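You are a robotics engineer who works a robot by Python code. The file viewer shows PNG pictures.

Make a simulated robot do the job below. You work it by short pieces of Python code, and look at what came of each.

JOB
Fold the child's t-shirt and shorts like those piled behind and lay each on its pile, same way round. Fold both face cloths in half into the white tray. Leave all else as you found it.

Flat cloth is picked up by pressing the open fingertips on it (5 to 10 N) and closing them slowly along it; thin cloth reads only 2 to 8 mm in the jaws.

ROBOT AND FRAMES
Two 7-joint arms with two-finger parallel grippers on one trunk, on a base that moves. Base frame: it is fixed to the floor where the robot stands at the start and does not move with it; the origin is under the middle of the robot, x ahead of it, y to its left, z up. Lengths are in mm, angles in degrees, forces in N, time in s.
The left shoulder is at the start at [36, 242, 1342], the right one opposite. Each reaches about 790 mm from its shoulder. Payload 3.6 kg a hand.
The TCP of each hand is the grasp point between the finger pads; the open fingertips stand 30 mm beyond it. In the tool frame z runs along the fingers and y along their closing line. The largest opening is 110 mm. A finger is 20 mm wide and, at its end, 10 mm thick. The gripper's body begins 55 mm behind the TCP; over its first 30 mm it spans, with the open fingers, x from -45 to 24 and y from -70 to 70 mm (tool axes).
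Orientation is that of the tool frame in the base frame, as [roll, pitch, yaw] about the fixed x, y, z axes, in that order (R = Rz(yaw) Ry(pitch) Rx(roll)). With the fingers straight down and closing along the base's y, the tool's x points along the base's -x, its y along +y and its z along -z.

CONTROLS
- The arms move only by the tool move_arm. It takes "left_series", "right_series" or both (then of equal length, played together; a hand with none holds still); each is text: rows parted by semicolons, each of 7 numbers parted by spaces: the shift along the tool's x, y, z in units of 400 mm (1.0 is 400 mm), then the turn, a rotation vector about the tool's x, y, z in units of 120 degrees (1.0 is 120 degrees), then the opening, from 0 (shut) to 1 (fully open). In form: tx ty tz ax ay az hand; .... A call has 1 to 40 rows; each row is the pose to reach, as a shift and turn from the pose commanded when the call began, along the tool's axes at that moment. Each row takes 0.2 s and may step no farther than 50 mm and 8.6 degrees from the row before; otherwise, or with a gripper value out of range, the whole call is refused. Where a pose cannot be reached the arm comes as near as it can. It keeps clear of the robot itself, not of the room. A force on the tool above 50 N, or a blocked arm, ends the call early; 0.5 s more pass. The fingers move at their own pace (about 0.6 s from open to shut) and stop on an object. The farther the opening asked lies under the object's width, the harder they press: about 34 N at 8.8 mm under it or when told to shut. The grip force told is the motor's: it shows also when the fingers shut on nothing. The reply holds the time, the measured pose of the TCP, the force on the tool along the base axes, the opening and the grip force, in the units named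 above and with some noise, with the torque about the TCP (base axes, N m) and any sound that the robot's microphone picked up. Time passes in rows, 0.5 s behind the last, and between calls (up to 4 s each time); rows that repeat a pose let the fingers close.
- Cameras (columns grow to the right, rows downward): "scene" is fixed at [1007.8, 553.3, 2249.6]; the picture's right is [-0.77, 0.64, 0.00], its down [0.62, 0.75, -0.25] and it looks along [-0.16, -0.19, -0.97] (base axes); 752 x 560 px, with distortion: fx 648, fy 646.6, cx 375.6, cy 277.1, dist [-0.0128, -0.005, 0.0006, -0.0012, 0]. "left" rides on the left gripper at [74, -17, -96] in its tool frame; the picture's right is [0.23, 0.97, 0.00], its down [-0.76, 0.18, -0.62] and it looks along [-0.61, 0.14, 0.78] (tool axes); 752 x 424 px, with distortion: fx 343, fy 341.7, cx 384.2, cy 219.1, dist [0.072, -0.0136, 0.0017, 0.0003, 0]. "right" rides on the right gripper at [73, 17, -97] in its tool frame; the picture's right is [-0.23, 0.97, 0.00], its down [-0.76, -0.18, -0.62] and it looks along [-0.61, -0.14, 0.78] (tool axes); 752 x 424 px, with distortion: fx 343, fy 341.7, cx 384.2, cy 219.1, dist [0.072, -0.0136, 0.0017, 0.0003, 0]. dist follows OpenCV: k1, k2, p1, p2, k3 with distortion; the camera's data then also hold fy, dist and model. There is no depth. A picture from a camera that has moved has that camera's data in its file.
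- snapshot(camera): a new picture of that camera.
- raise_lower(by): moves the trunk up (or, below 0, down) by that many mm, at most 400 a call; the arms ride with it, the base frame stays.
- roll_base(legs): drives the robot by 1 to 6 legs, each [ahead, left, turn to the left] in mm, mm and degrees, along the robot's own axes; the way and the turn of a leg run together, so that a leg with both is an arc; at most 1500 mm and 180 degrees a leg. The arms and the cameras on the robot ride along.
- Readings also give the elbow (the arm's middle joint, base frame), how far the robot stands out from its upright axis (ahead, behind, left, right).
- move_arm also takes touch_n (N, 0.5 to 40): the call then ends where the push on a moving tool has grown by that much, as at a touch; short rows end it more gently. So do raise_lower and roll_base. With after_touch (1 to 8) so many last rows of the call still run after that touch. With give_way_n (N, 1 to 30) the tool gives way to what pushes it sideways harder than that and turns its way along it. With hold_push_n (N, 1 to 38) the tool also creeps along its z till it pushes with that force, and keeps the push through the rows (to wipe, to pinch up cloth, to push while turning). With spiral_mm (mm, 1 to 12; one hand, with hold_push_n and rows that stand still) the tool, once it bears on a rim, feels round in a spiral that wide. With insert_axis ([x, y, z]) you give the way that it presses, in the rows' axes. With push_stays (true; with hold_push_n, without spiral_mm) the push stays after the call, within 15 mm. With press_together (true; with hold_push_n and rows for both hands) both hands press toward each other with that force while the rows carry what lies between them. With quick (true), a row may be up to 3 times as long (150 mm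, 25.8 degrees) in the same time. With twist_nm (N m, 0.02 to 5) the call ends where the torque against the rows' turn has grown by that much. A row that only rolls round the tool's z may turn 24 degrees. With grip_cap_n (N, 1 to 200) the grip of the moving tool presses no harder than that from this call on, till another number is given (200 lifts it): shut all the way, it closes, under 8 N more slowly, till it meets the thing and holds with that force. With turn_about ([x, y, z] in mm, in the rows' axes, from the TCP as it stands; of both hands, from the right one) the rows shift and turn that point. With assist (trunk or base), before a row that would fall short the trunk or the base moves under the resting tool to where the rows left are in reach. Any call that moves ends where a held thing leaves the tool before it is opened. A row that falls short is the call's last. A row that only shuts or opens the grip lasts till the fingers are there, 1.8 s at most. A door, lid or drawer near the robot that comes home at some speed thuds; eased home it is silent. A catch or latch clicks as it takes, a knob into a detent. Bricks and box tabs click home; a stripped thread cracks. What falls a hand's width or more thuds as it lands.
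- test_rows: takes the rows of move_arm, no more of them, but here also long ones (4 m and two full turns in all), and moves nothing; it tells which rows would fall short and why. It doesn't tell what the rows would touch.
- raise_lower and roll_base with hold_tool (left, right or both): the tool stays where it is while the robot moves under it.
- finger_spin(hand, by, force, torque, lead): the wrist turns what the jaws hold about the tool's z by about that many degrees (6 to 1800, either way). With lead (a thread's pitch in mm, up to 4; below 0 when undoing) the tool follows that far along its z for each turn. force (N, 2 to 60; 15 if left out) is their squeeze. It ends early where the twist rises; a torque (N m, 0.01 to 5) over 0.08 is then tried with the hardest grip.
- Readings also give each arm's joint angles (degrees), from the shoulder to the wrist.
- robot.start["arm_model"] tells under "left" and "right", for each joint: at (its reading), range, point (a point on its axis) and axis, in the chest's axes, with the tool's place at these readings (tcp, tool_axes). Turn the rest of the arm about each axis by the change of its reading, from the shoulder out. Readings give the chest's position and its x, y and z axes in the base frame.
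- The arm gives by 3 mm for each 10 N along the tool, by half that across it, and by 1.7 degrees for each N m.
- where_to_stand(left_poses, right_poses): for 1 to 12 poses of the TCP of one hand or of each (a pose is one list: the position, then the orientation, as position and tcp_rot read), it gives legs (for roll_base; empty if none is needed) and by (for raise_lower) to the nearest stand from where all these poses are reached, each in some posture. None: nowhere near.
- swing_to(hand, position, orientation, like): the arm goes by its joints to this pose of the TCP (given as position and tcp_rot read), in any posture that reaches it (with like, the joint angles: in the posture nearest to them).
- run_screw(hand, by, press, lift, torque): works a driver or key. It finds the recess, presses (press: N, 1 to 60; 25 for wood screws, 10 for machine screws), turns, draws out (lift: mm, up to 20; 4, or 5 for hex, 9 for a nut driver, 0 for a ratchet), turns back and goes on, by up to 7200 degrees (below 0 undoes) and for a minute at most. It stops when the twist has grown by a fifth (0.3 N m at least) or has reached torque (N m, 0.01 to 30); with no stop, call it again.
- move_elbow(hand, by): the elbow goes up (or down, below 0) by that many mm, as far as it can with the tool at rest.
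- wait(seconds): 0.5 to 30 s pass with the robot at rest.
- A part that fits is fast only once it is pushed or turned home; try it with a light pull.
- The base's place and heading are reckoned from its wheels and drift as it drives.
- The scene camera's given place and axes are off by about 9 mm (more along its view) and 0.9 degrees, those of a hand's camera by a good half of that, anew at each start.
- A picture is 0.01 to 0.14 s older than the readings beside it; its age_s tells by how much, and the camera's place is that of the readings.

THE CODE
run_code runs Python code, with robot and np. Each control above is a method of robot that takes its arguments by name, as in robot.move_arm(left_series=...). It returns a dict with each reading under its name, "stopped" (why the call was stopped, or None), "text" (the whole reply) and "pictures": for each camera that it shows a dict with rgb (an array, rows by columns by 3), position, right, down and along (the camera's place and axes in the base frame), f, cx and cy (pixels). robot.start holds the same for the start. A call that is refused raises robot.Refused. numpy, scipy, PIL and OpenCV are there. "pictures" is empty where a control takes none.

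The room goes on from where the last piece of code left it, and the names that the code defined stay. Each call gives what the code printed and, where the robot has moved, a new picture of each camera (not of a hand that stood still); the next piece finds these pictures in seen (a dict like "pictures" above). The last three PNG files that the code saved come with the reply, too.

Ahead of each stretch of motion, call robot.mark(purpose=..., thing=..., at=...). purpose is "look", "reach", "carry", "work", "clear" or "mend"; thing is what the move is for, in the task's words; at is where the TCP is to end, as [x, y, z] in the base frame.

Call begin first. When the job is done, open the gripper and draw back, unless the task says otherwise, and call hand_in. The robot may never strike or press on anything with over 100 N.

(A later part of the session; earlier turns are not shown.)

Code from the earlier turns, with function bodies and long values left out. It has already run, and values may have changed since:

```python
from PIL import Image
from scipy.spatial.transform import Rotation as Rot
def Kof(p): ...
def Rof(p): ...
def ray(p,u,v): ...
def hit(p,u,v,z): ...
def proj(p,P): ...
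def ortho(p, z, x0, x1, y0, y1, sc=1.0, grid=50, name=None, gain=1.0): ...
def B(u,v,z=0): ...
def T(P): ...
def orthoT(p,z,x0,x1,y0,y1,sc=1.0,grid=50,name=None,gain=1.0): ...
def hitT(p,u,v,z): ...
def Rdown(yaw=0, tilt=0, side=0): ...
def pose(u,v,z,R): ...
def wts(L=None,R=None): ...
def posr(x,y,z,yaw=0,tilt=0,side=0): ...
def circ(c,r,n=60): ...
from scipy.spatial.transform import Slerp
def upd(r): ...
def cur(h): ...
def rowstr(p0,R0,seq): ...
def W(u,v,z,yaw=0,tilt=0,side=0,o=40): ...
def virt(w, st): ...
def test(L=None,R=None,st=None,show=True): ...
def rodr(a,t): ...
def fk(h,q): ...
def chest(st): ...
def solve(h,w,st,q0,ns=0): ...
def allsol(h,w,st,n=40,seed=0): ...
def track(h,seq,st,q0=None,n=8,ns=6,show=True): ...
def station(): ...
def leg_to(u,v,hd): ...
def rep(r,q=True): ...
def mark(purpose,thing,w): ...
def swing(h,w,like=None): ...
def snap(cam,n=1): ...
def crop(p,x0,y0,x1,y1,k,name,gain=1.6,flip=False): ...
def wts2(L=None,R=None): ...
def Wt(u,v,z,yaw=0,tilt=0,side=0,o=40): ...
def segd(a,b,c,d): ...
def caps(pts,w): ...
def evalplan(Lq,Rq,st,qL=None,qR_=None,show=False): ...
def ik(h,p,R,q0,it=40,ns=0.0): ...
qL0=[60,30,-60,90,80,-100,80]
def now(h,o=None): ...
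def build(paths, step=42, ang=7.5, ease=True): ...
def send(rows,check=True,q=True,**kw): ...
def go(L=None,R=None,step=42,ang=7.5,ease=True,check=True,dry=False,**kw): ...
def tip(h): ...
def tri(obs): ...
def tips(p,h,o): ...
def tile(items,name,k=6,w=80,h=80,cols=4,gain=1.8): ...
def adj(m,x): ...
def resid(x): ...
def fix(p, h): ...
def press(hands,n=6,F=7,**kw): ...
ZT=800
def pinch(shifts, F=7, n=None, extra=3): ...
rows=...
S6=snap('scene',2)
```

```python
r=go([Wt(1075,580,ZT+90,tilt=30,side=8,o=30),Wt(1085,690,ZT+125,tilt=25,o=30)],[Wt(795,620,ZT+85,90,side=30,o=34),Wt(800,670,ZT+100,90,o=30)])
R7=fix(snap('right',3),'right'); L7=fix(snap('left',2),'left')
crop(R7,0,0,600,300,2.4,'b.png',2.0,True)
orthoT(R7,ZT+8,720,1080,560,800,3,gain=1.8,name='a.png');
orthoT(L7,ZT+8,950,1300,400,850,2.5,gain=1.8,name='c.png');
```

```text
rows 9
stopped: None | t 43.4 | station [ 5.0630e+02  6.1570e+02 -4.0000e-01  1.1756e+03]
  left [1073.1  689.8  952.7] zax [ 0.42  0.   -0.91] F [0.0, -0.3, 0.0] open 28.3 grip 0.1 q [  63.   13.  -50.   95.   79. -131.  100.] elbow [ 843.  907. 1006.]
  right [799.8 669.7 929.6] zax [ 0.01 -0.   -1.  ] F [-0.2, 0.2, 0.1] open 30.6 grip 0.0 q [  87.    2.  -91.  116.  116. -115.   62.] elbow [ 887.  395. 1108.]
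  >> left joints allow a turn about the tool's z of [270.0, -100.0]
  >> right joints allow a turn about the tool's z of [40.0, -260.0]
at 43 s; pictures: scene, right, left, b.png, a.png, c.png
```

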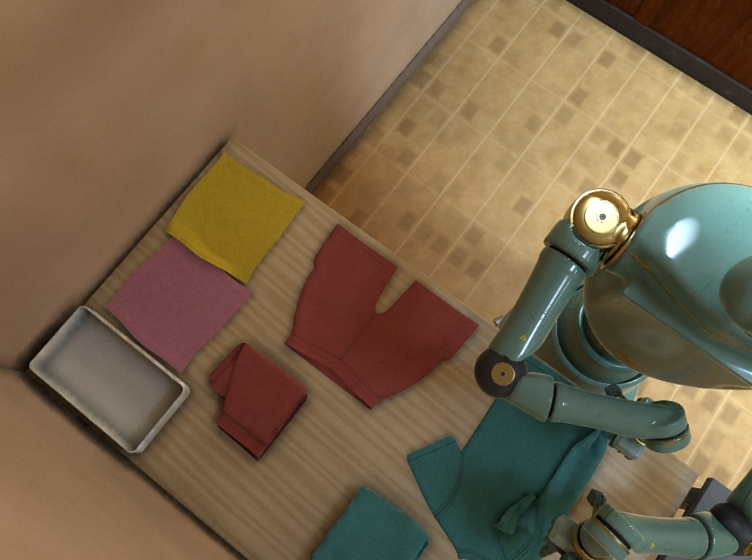

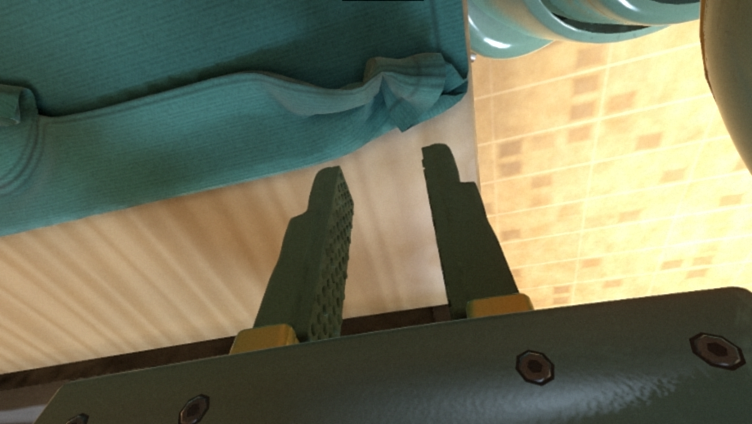

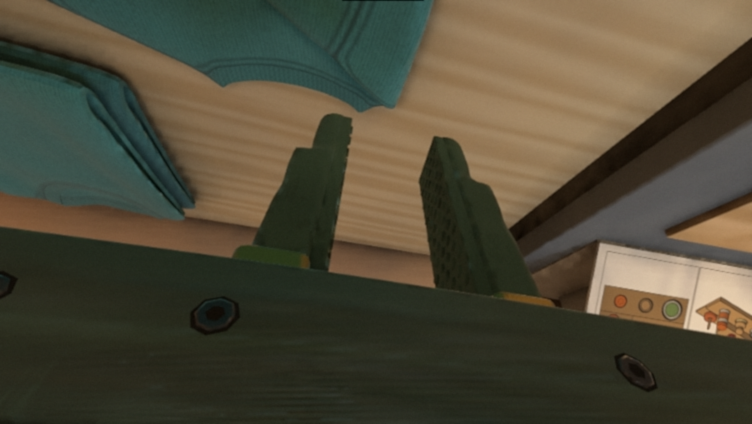

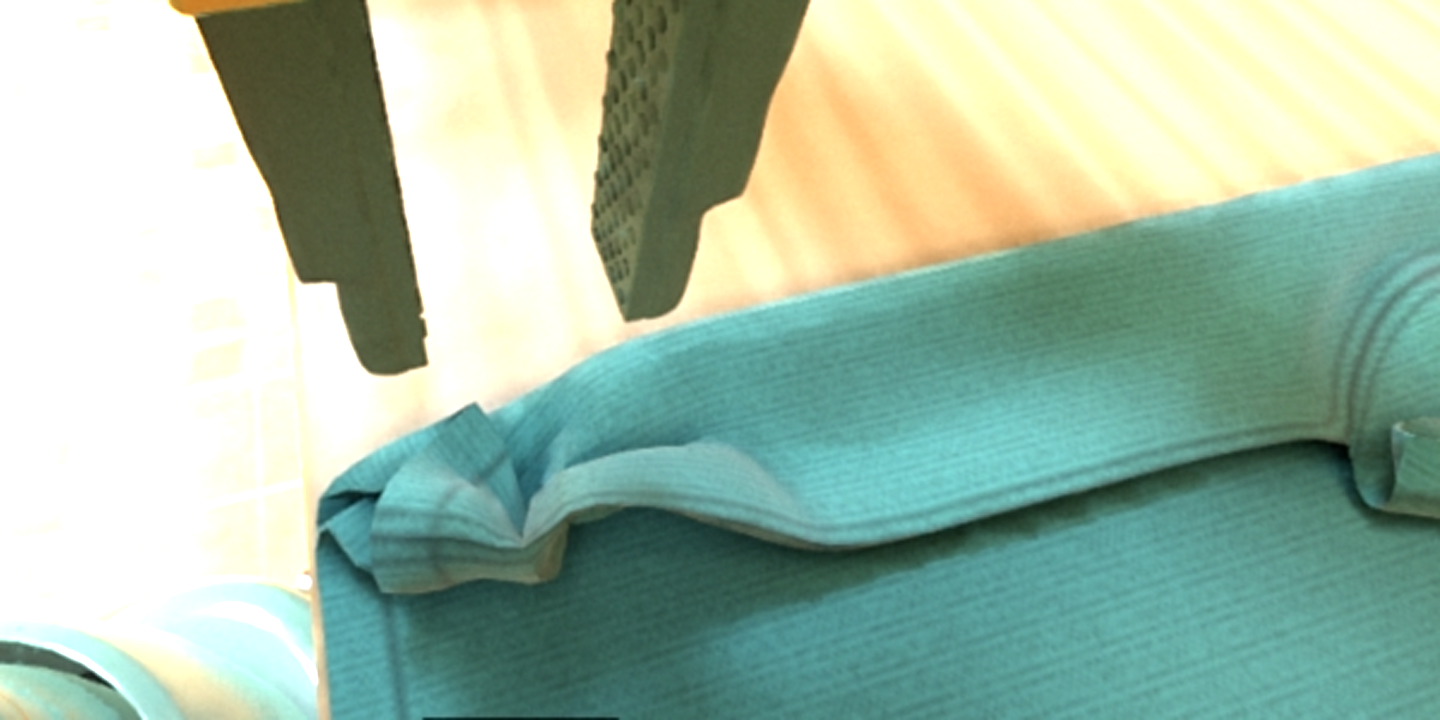

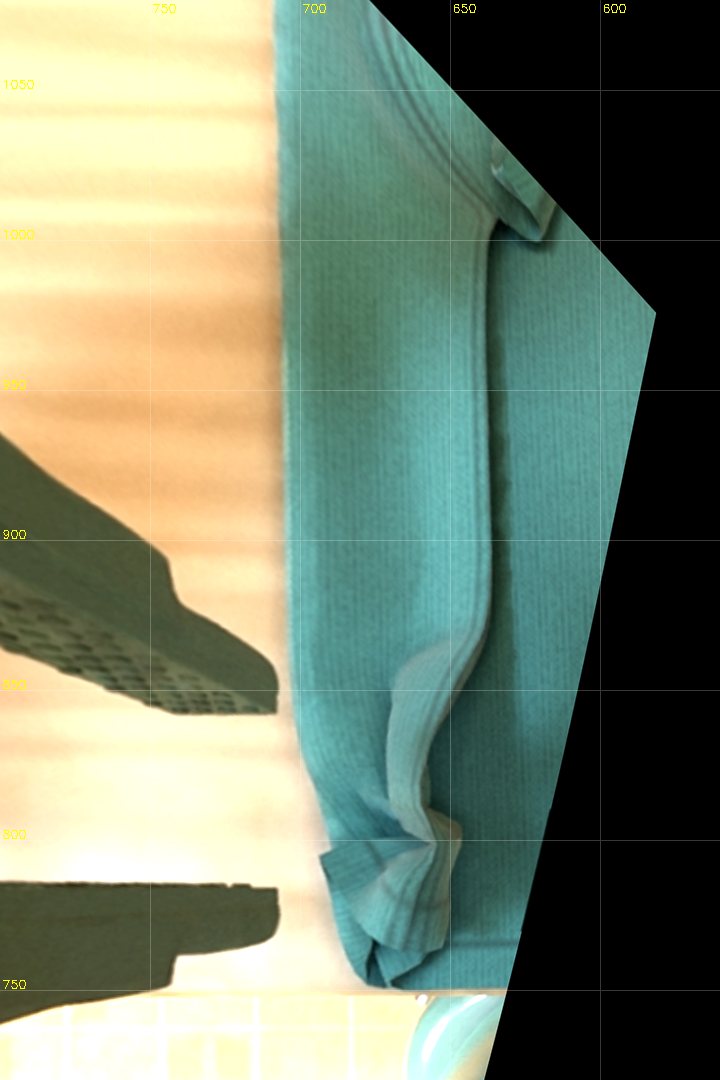

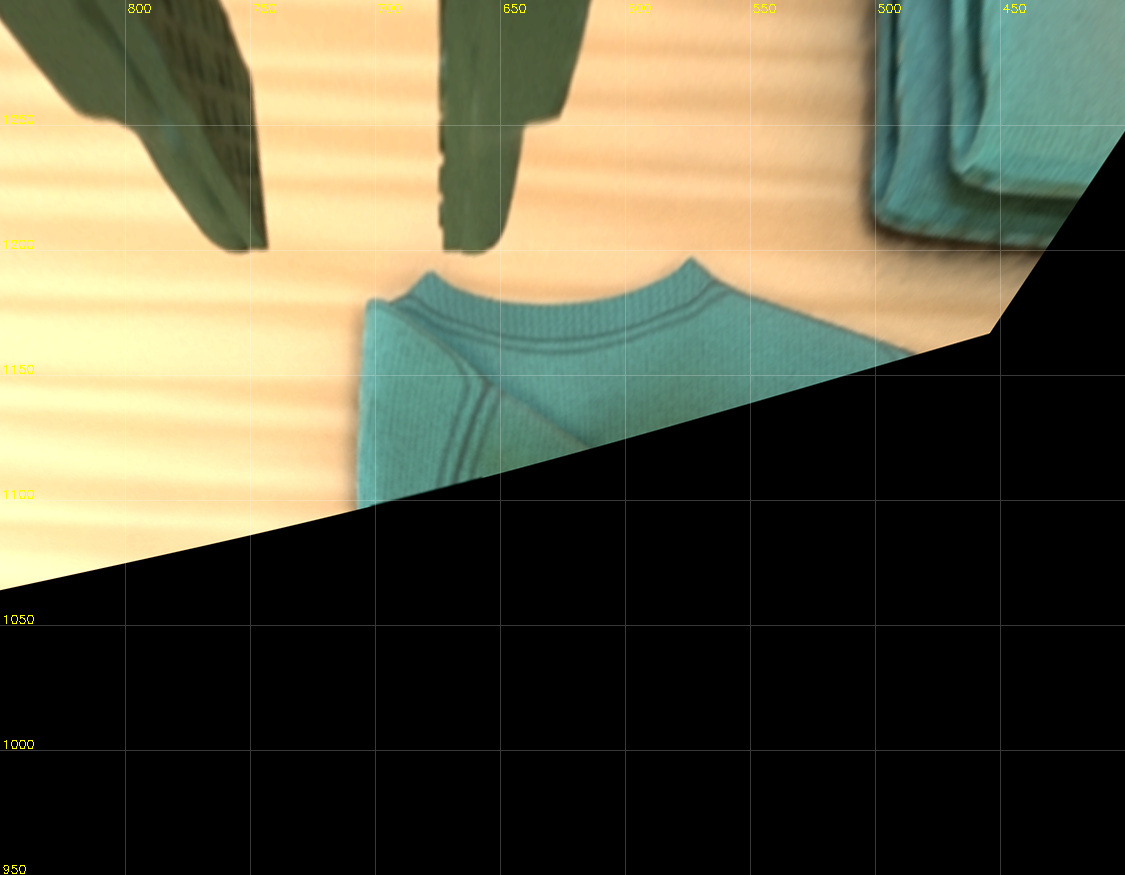

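```python
mark('mend',"t-shirt's curled hem corner and cuff",Wt(770,608,ZT+11,90,side=-12))
r=go([Wt(1066,678,ZT+45,tilt=25,side=-15,o=0),Wt(1062,660,ZT+15,tilt=25,side=-18,o=0)],[Wt(822,716,ZT+50,90,side=-10,o=20),Wt(822,712,ZT+17,90,side=-14,o=20)],step=30,q=False)
r=go([Wt(1062,612,ZT+14,tilt=25,side=-18,o=0),Wt(1062,565,ZT+13,tilt=25,side=-14,o=0),Wt(1062,548,ZT+24,tilt=25,side=-8,o=0)],
     [Wt(798,664,ZT+13,90,side=-14,o=20),Wt(776,620,ZT+11,90,side=-10,o=20),Wt(768,604,ZT+22,90,side=-6,o=20)],step=12,q=False,ease=False)
r=go([Wt(1072,570,ZT+80,tilt=27,o=15),Wt(1100,680,ZT+110,tilt=30,o=28)],[Wt(785,612,ZT+75,90,o=24),Wt(815,670,ZT+100,90,o=28)])
R7=fix(snap('right',2),'right')
a=orthoT(R7,ZT+8,720,1080,560,800,2.6,gain=1.8); b=orthoT(snap('scene',2),ZT+8,860,1220,440,760,2.6,gain=1.6)
Image.fromarray(np.hstack([a,b])).save('a.png')
```

```text
rows 4
stopped: None | t 44.8 | station [ 5.0640e+02  6.1570e+02 -4.0000e-01  1.1757e+03]
  left [1049.7  668.8  840.5] zax [ 0.43 -0.28 -0.86] F [0.1, 0.1, 0.0] open 0.0 grip 26.2 
  right [821.9 719.9 846.4] zax [-0.   -0.24 -0.97] F [-0.2, -0.1, 0.6] open 19.6 grip 0.1 
  >> left joints allow a turn about the tool's z of [310.0, -30.0]
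  >> right joints allow a turn about the tool's z of [130.0, -80.0]
rows 11
stopped: None | t 47.4 | station [ 5.0640e+02  6.1570e+02 -4.0000e-01  1.1745e+03]
  left [1048.7  552.3  851.4] zax [ 0.42 -0.13 -0.9 ] F [0.0, 0.2, -0.3] open 0.0 grip 26.0 
  right [767.7 607.1 852.7] zax [ 0.   -0.1  -0.99] F [-0.2, 0.1, 0.9] open 19.6 grip 0.0 
  >> left joints allow a turn about the tool's z of [280.0, -90.0]
  >> right joints allow a turn about the tool's z of [30.0, -240.0]
rows 5
stopped: None | t 49.3 | station [ 5.0640e+02  6.1570e+02 -4.0000e-01  1.1757e+03]
  left [1085.6  678.9  936.6] zax [ 0.5   0.01 -0.87] F [0.1, 0.0, 0.2] open 27.9 grip 0.1 q [  57.    8.  -46.   94.   63. -126.   91.] elbow [827. 882. 979.]
  right [815.1 670.1 929.2] zax [ 0. -0. -1.] F [0.0, -0.2, 0.1] open 27.6 grip 0.0 q [  89.    3.  -92.  113.  116. -112.   58.] elbow [ 889.  391. 1116.]
  >> left joints allow a turn about the tool's z of [270.0, -100.0]
  >> right joints allow a turn about the tool's z of [170.0, -250.0]
at 49 s; pictures: scene, right, left, a.png
```

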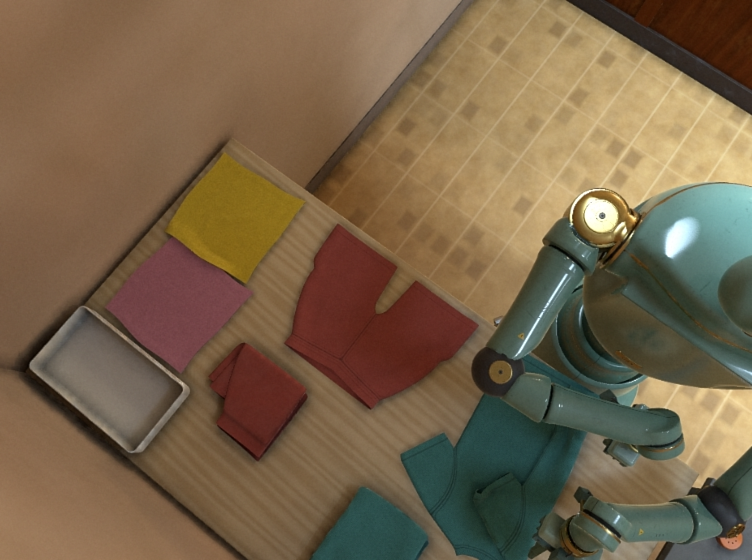

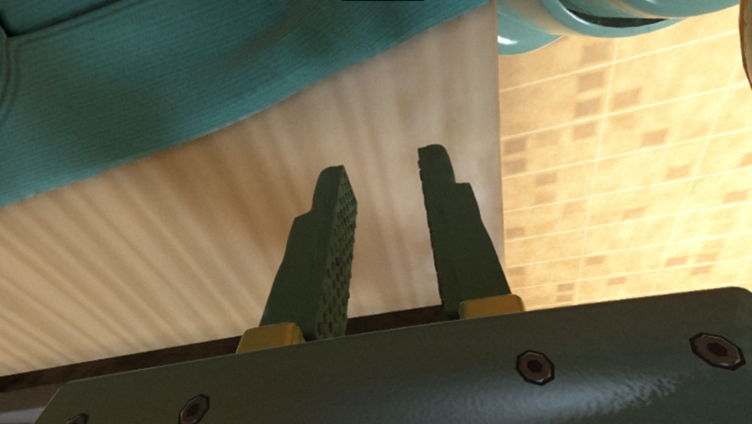

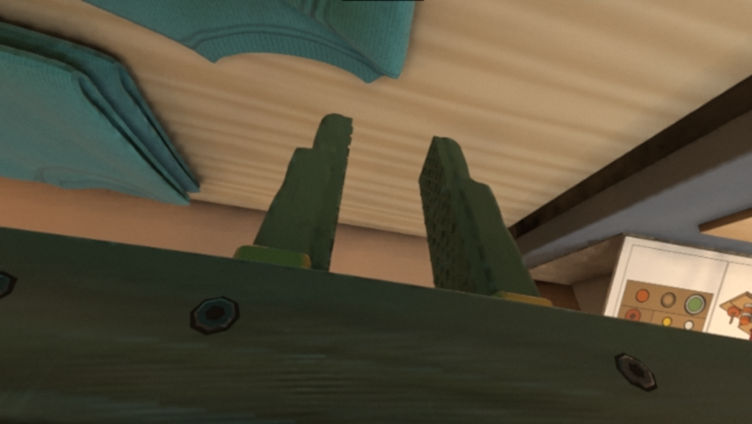

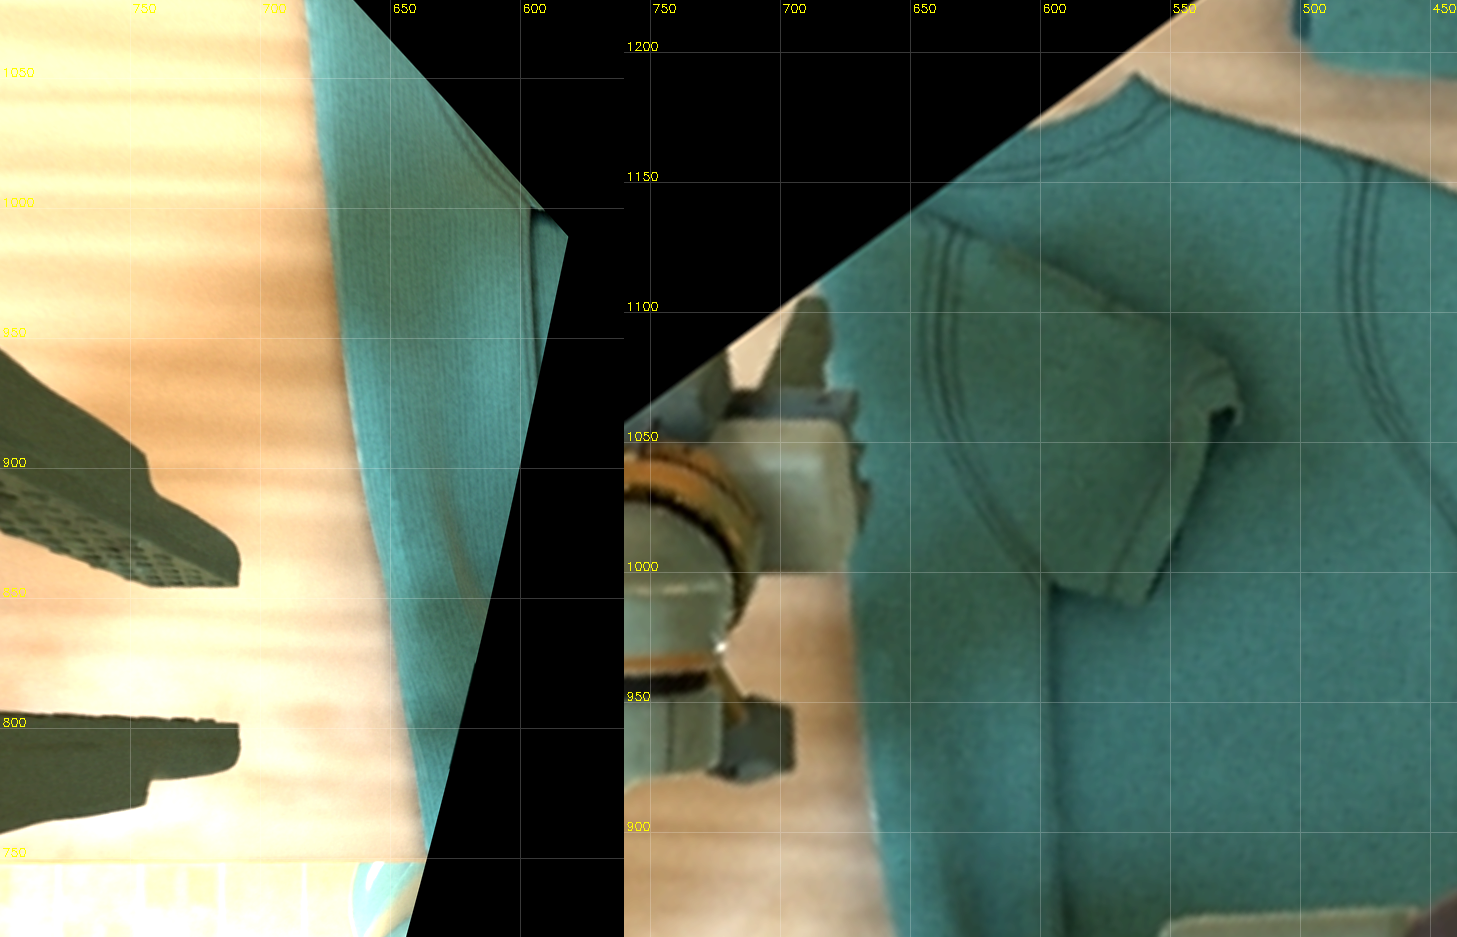

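```python
S8=snap('scene',2); L8=fix(snap('left',2),'left')
a=orthoT(S8,ZT+3,700,1250,260,780,1.7,gain=1.6); b=orthoT(L8,ZT+3,700,1250,440,780,1.7,gain=1.6)
Image.fromarray(np.hstack([a,b])).save('a.png')
```

```text
at 49 s; pictures: a.png
```

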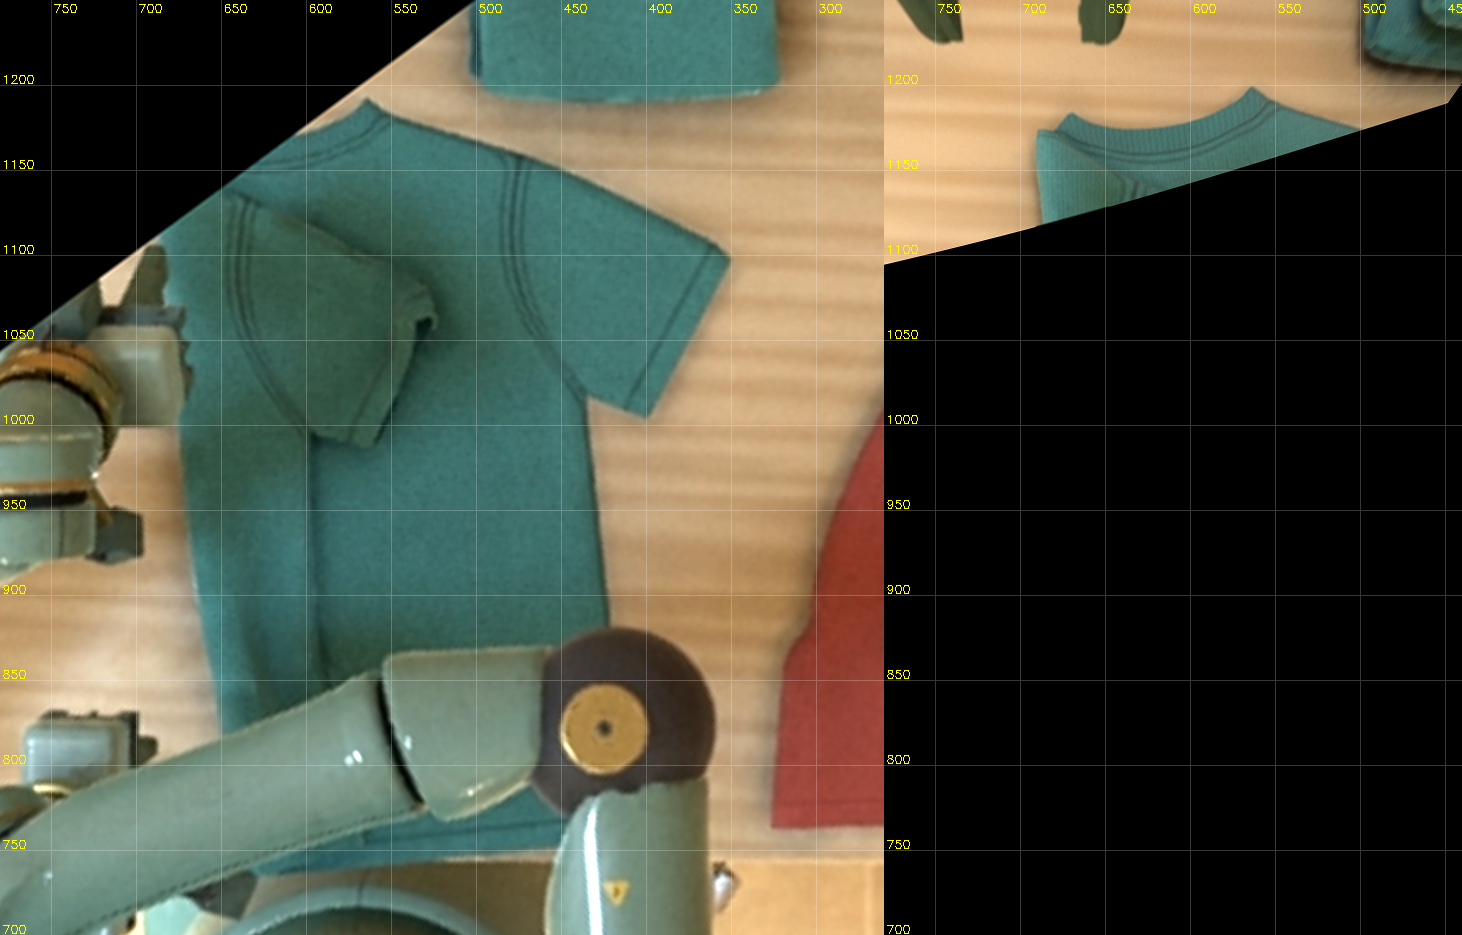

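```python
def dense(seq,n=3):
    out=[seq[0]]
    for a,b in zip(seq,seq[1:]):
        sl=Slerp([0,1],Rot.concatenate([a[1],b[1]]))
        for t in np.linspace(0,1,n+1)[1:]: out.append((a[0]+(b[0]-a[0])*t,sl(t),a[2]+(b[2]-a[2])*t))
    return out
def WY(u,v,z,yaw=0,tilt=0,side=0,o=40,head=0):
    # like Wt, then the whole hand turned by head about the vertical
    R=Rot.from_euler('z',head,degrees=True)*Rdown(yaw,tilt,side); return (B(u,v,z)-R.apply([0,0,30]),R,o)
F2L=[WY(1122,676,ZT+60,tilt=35,head=6,o=30),WY(1122,676,ZT,tilt=35,head=6,o=30),WY(1125,720,ZT+90,tilt=35,o=0),WY(1125,680,ZT+150,tilt=35,side=8,o=0),WY(1125,600,ZT+90,tilt=35,side=20,o=0),WY(1125,535,ZT+22,tilt=35,side=28,o=0)]
F2R=[WY(815,636,ZT+60,180,head=8,o=30),WY(815,636,ZT,180,head=8,o=30),WY(813,715,ZT+90,180,o=0),WY(813,680,ZT+150,180,side=10,o=0),WY(813,600,ZT+90,180,side=28,o=0),WY(813,535,ZT+22,180,side=42,o=0)]
for st in [station(),(530,590,0,1175),(540,570,0,1175),(540,600,-10,1175),(525,570,-8,1175)]:
    print(np.round(st),evalplan(F2L,F2R,st,qL0,[70,20,-80,100,90,-100,-30]))
    test(dense(F2L,2),dense(F2R,2),st)
```

```text
[ 506.  616.   -0. 1176.] (47, 31, 113, 3)
left hand would fall short: row 11 (row 11: joint 2 at its end (1 is at the shoulder); short by 29.0 mm and 2.0 degrees; the last pose is in reach with the trunk moved by -250.0 mm; with assist the robot looks for a place from which the rows are in reach)
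[ 530  590    0 1175] (24, 33, 91, 3)
every row is in reach
[ 540  570    0 1175] (1, 33, 80, 3)
every row is in reach
[ 540  600  -10 1175] (0, 42, 81, 6)
every row is in reach
[ 525  570   -8 1175] (7, 37, 94, 3)
every row is in reach
at 49 s; pictures: scene
```

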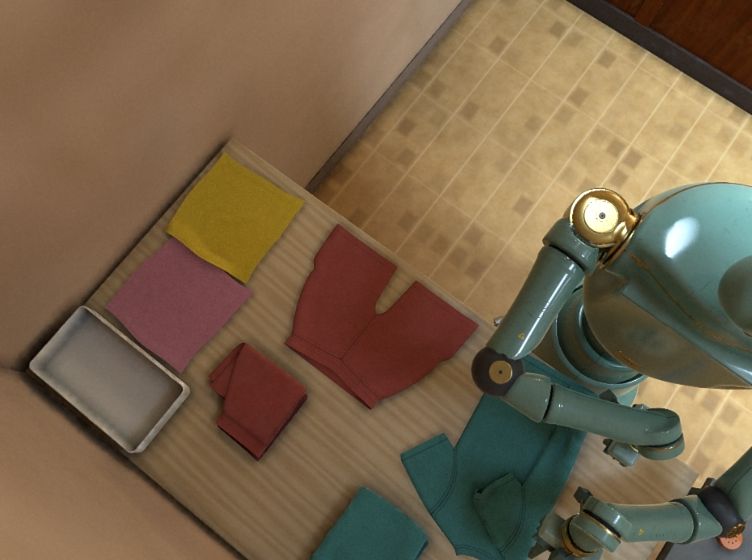

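```python
mark('reach',"t-shirt's folded left edge",WY(1122,676,ZT+35,tilt=35,head=6))
r=rep(robot.roll_base(legs=[leg_to(536,574,0)]),False)
r=go([WY(1112,676,ZT+42,tilt=35,head=6,o=30)],[WY(817,637,ZT+38,180,head=8,o=30)])
R9=fix(snap('right',2),'right'); L9=fix(snap('left',2),'left')
a=orthoT(R9,ZT+5,700,900,520,740,3.5,gain=1.8,grid=20); b=orthoT(L9,ZT+5,1020,1220,560,780,3.5,gain=1.8,grid=20)
Image.fromarray(np.hstack([a,b])).save('a.png')
```

```text
stopped: None | t 50.9 | station [5.3660e+02 5.7700e+02 4.0000e-01 1.1755e+03]
  left [1114.5  642.   936.6] zax [ 0.5   0.01 -0.87] F [0.1, 0.0, -0.2] open 27.9 grip 0.1 
  right [844.  631.3 929.2] zax [ 0. -0. -1.] F [-0.2, -0.3, 0.2] open 27.6 grip 0.0 
rows 14
stopped: None | t 54.1 | station [5.3650e+02 5.7710e+02 4.0000e-01 1.1755e+03]
  left [1095.   674.7  867.1] zax [ 0.57  0.06 -0.82] F [-0.5, 0.0, 0.2] open 30.9 grip 0.0 q [  48.   16.  -51.   99.   47. -112.   92.] elbow [815. 883. 945.]
  right [816.9 637.5 867.8] zax [-0. -0. -1.] F [-0.1, 0.0, 0.4] open 30.6 grip 0.1 q [  67.    1.  -88.  112.  107. -129.  -34.] elbow [ 878.  360. 1009.]
  >> left joints allow a turn about the tool's z of [310.0, -100.0]
  >> right joints allow a turn about the tool's z of [140.0, -150.0]
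at 54 s; pictures: scene, right, left, a.png
```

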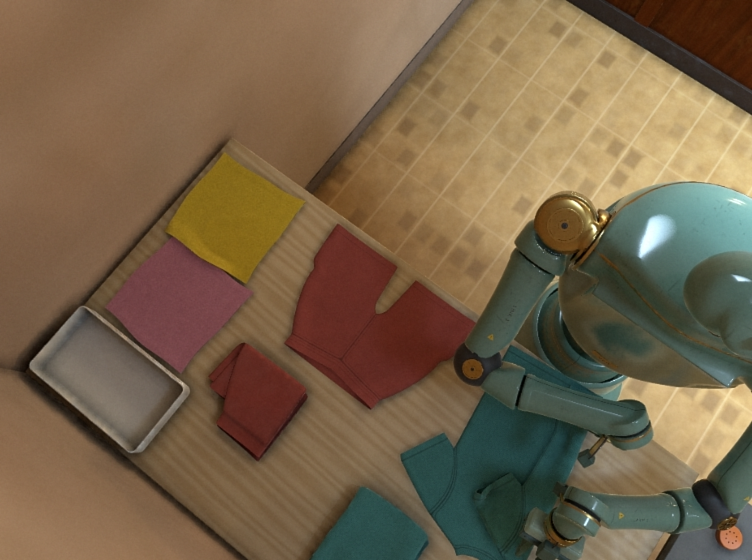

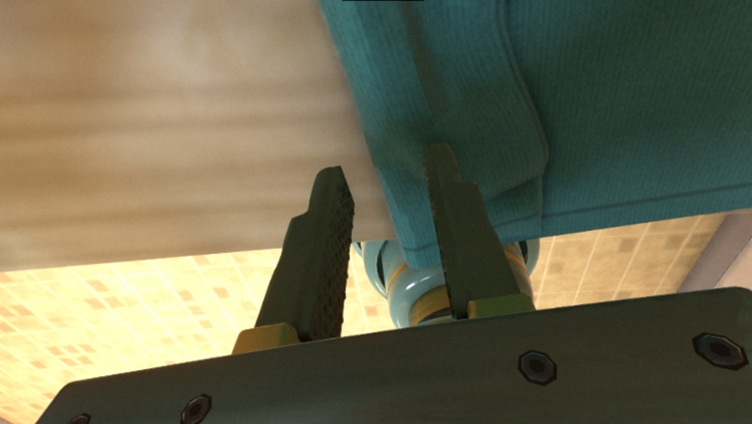

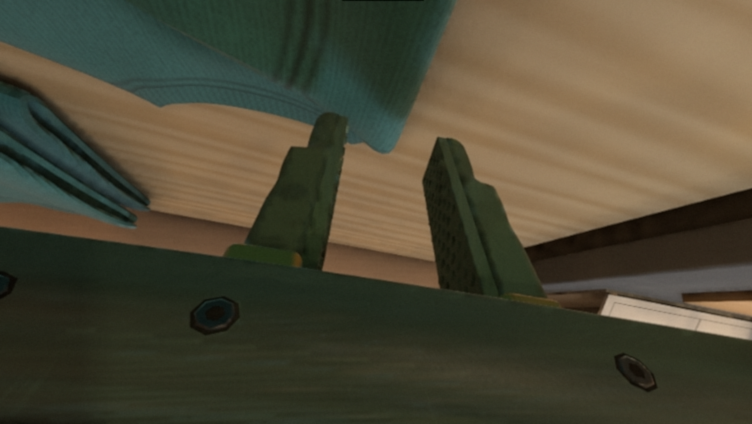

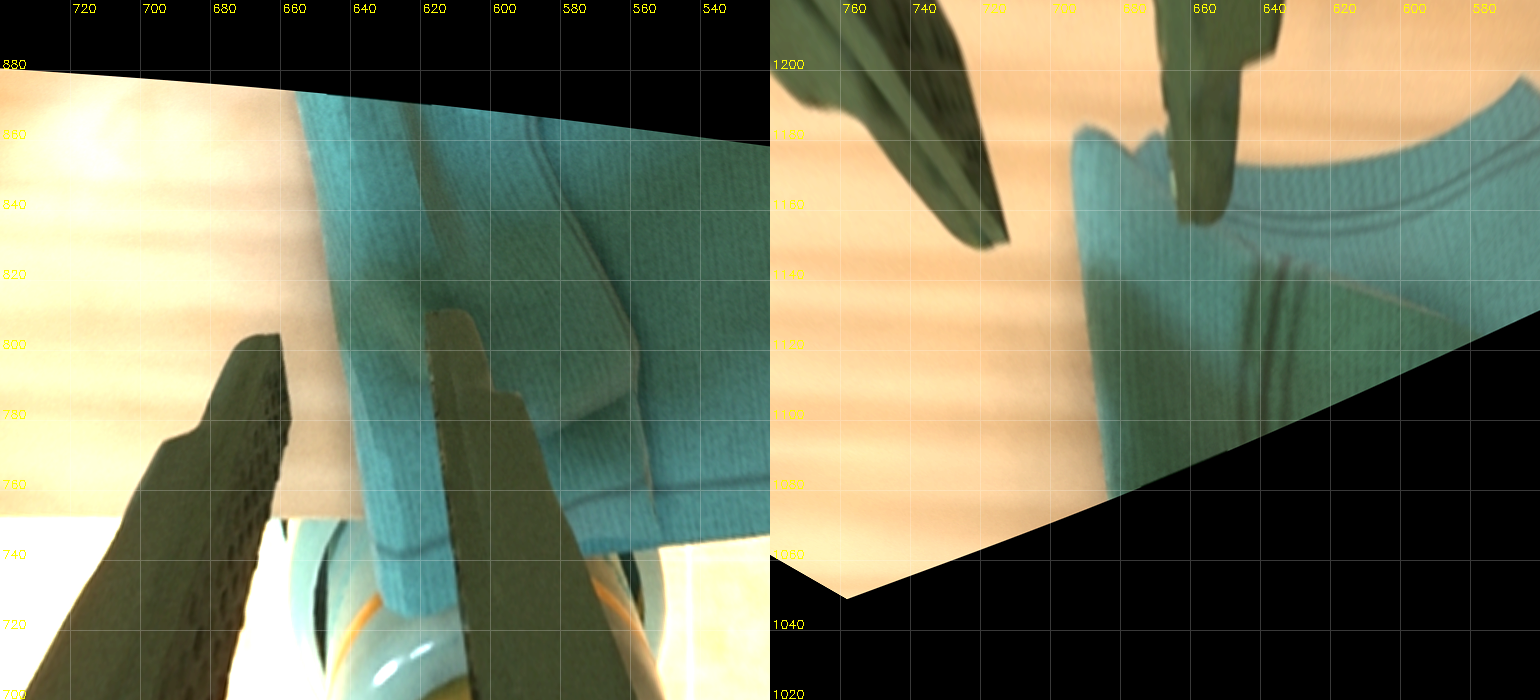

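```python
r=go([WY(1124,679,ZT+13,tilt=35,head=6,o=30)],[WY(815,635,ZT+8,180,head=8,o=30)],step=14,q=False)
r=press(['left','right'],8)
print(tip('left'),tip('right'))
if min(r['left_force'][2],r['right_force'][2])>3.5:
    r=pinch({'left':(1,-7,0),'right':(1,-7,0)},n=8,extra=4)
    print(tip('left'),tip('right'))
```

```text
rows 3
stopped: None | t 55.1 | station [5.3650e+02 5.7710e+02 4.0000e-01 1.1756e+03]
  left [1106.4  677.1  837.5] zax [ 0.57  0.06 -0.82] F [0.1, 0.2, 0.6] open 30.9 grip 0.0 
  right [815.  634.3 838.9] zax [ 0.  0. -1.] F [-0.3, 0.2, 1.1] open 30.6 grip 0.0 
  >> left joints allow a turn about the tool's z of [310.0, -110.0]
  >> right joints allow a turn about the tool's z of [210.0, -140.0]
stopped: None | t 56.9 | station [5.3650e+02 5.7710e+02 4.0000e-01 1.1756e+03]
  left [1108.7  677.1  835.4] zax [ 0.57  0.05 -0.82] F [-2.6, -0.8, 7.9] open 30.9 grip 0.1 
  right [814.7 634.5 834. ] zax [ 0. -0. -1.] F [-0.3, 0.0, 6.7] open 30.7 grip 0.8 
  >> left joints allow a turn about the tool's z of [300.0, -110.0]
  >> right joints allow a turn about the tool's z of [210.0, -140.0]
[1125.8529008   678.70162328  810.82603754] [814.78566211 634.4352196  804.00022846]
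stopped: None | t 66.0 | station [5.3650e+02 5.7710e+02 4.0000e-01 1.1756e+03]
  left [1110.4  670.4  835.8] zax [ 0.58  0.06 -0.81] F [-1.7, 1.3, 7.0] open 3.4 grip 34.0 
  right [815.7 628.1 833.9] zax [ 0.  0. -1.] F [0.2, 0.0, 9.2] open 3.6 grip 33.7 
  >> left joints allow a turn about the tool's z of [300.0, -110.0]
  >> right joints allow a turn about the tool's z of [210.0, -140.0]
[1127.68454878  672.24253831  811.37653445] [815.77263911 628.26270164 803.90036554]
at 66 s; pictures: scene, right, left
```

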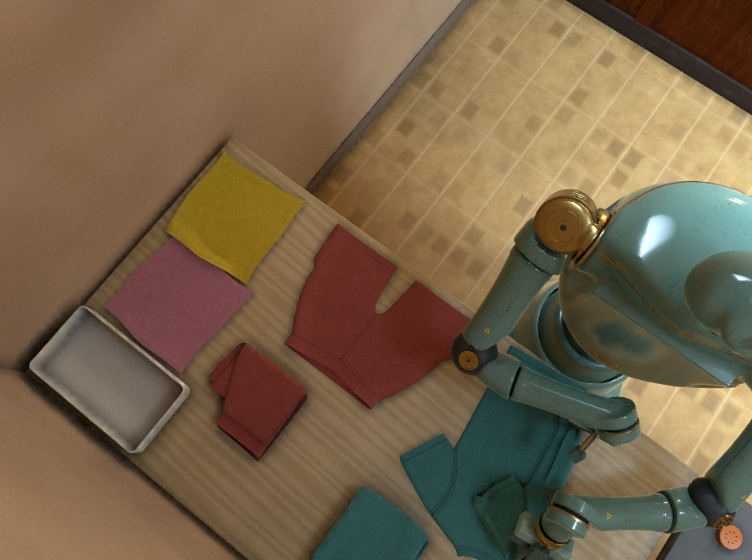

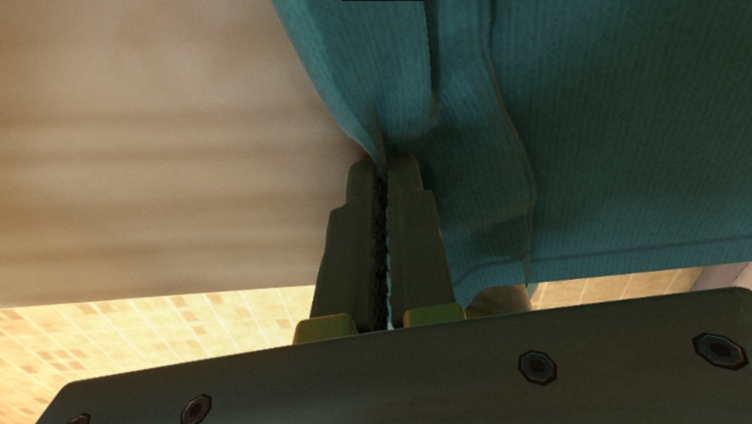

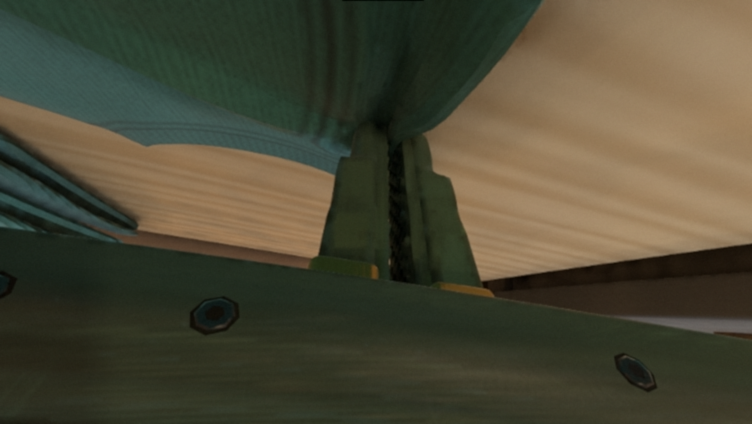

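```python
mark('work',"turn the t-shirt's middle over onto its right side",WY(1138,682,ZT+153,tilt=35,side=6))
r=go([WY(1129,680,ZT+45,tilt=35,head=5,o=0),WY(1134,705,ZT+105,tilt=35,head=2,side=-5,o=0),WY(1138,714,ZT+148,tilt=35,side=-3,o=0),WY(1138,682,ZT+154,tilt=35,side=6,o=0)],
     [WY(816,645,ZT+40,180,head=6,o=0),WY(819,690,ZT+100,180,head=2,side=-5,o=0),WY(822,708,ZT+143,180,side=-3,o=0),WY(822,677,ZT+149,180,side=6,o=0)],step=18,ang=4)
S10=snap('scene',2)
orthoT(S10,ZT+3,700,1250,300,850,1.7,gain=1.6,name='a.png');
```

```text
rows 13
stopped: None | t 69.0 | station [5.3650e+02 5.7710e+02 4.0000e-01 1.1758e+03]
  left [1122.6  679.1  974.8] zax [ 0.57  0.09 -0.82] F [-0.9, -0.1, -0.4] open 3.4 grip 34.4 q [  61.   13.  -47.   98.   66. -131.   92.] elbow [863. 870. 997.]
  right [822.8 673.6 975.9] zax [-0.    0.1  -0.99] F [0.4, 0.8, -0.2] open 3.6 grip 33.7 q [  82.   -4.  -80.  113.  121. -127.  -22.] elbow [ 908.  389. 1086.]
  >> left joints allow a turn about the tool's z of [270.0, -110.0]
  >> right joints allow a turn about the tool's z of [120.0, -170.0]
at 70 s; pictures: scene, right, left, a.png
```

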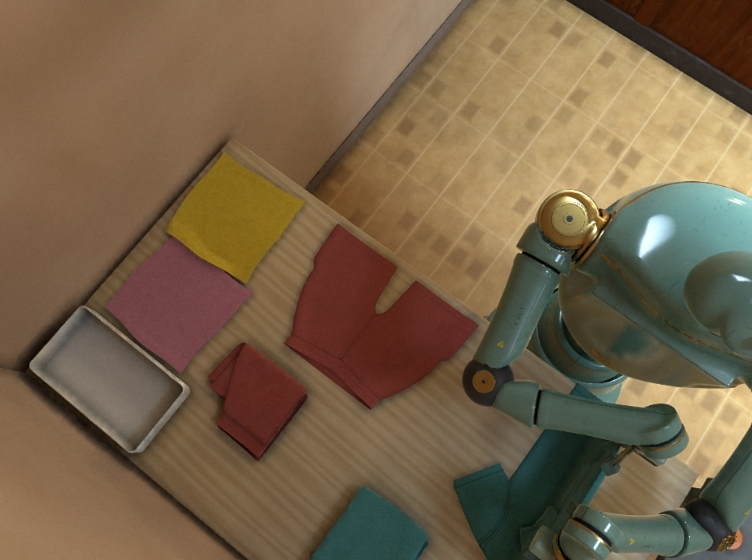

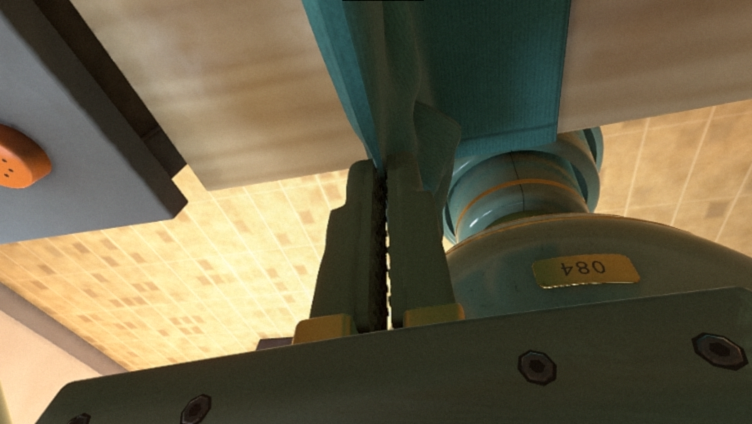

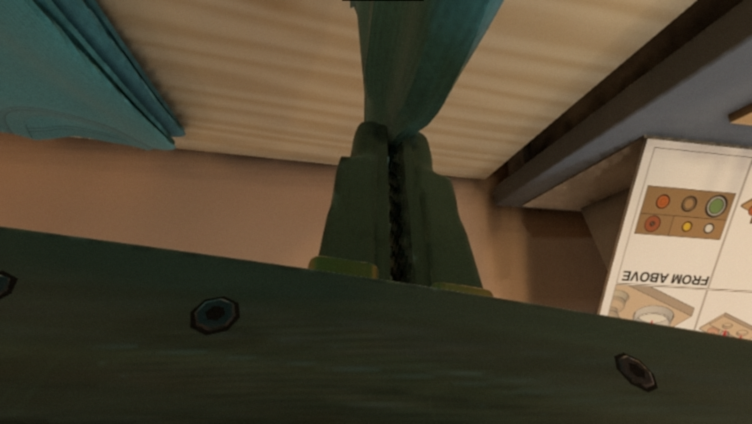

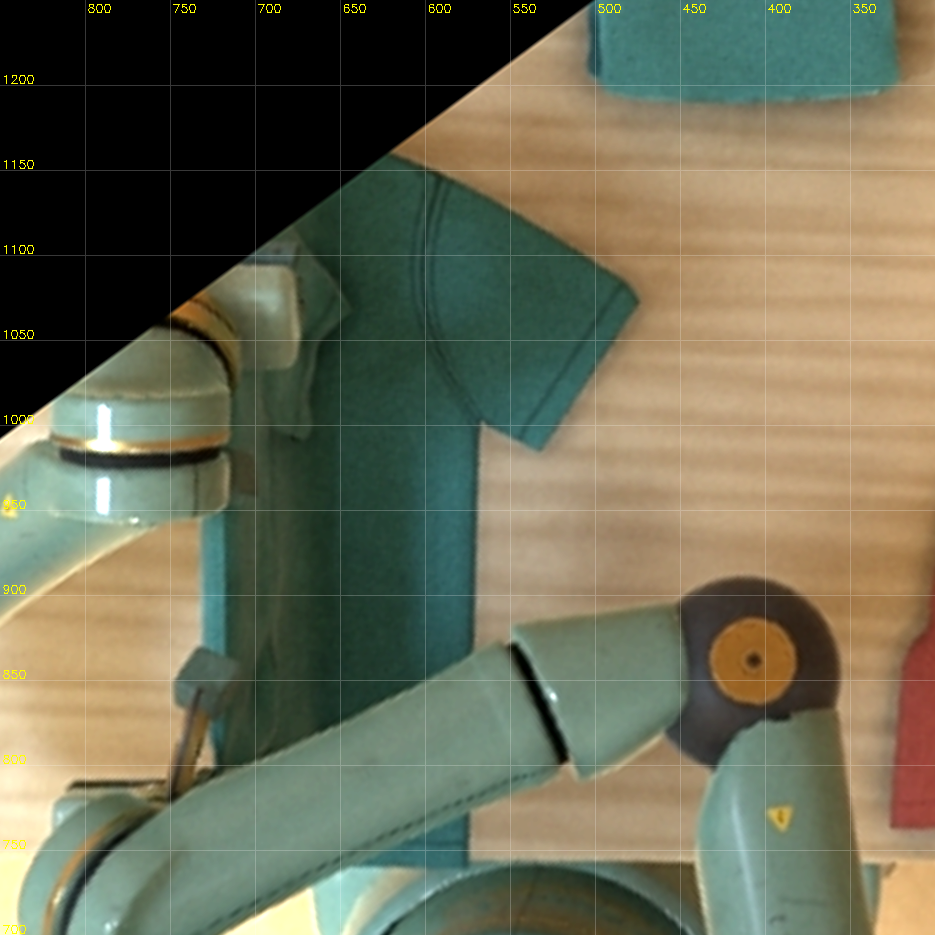

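```python
G2L=[WY(1136,640,ZT+157,tilt=35,side=12,o=0),WY(1135,585,ZT+122,tilt=35,side=20,o=0),WY(1134,535,ZT+76,tilt=35,side=26,o=0)]
G2R=[WY(821,640,ZT+153,180,side=16,o=0),WY(820,587,ZT+120,180,side=28,o=0),WY(819,538,ZT+75,180,side=36,o=0)]
endL=WY(1134,482,ZT+24,tilt=35,side=28,o=0); endR=WY(819,486,ZT+24,180,side=42,o=0)
st=(548,520,0,1175.7)
r=test(dense([now('left',0)]+G2L+[endL],2),dense([now('right',0)]+G2R+[endR],2),st)
if 'every row' in r['text']:
    mark('work',"turn the t-shirt's middle over onto its right side",endL)
    r=rep(robot.roll_base(legs=[leg_to(548,520,0)],hold_tool='both'),False)
    r=go(G2L,G2R,step=20,ang=4)
    S10=snap('scene',2)
    orthoT(S10,ZT+3,700,1250,300,850,1.7,gain=1.6,name='a.png');
```

```text
every row is in reach
stopped: None | t 71.8 | station [5.4280e+02 5.1810e+02 1.0000e-01 1.1759e+03]
  left [1122.8  681.8  973.9] zax [ 0.57  0.08 -0.82] F [-0.5, 0.0, -0.2] open 3.4 grip 34.2 
  right [822.5 675.1 975.7] zax [-0.   0.1 -1. ] F [0.4, 0.0, 0.2] open 3.6 grip 34.1 
rows 10
stopped: None | t 74.8 | station [5.4270e+02 5.1820e+02 1.0000e-01 1.1763e+03]
  left [1116.1  524.5  898.5] zax [ 0.58  0.36 -0.74] F [-0.2, 0.3, -0.3] open 3.2 grip 34.2 q [  63.   -4.  -67.   76.   53. -132.   98.] elbow [ 879.  715. 1001.]
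  right [818.9 520.1 898.9] zax [-0.    0.59 -0.81] F [-0.3, 0.1, -0.1] open 3.6 grip 34.0 q [  36.   28.  -59.  139.   81. -102.  -65.] elbow [765. 155. 924.]
  >> left joints allow a turn about the tool's z of [280.0, -100.0]
  >> right joints allow a turn about the tool's z of [140.0, -110.0]
at 75 s; pictures: scene, right, left, a.png
```

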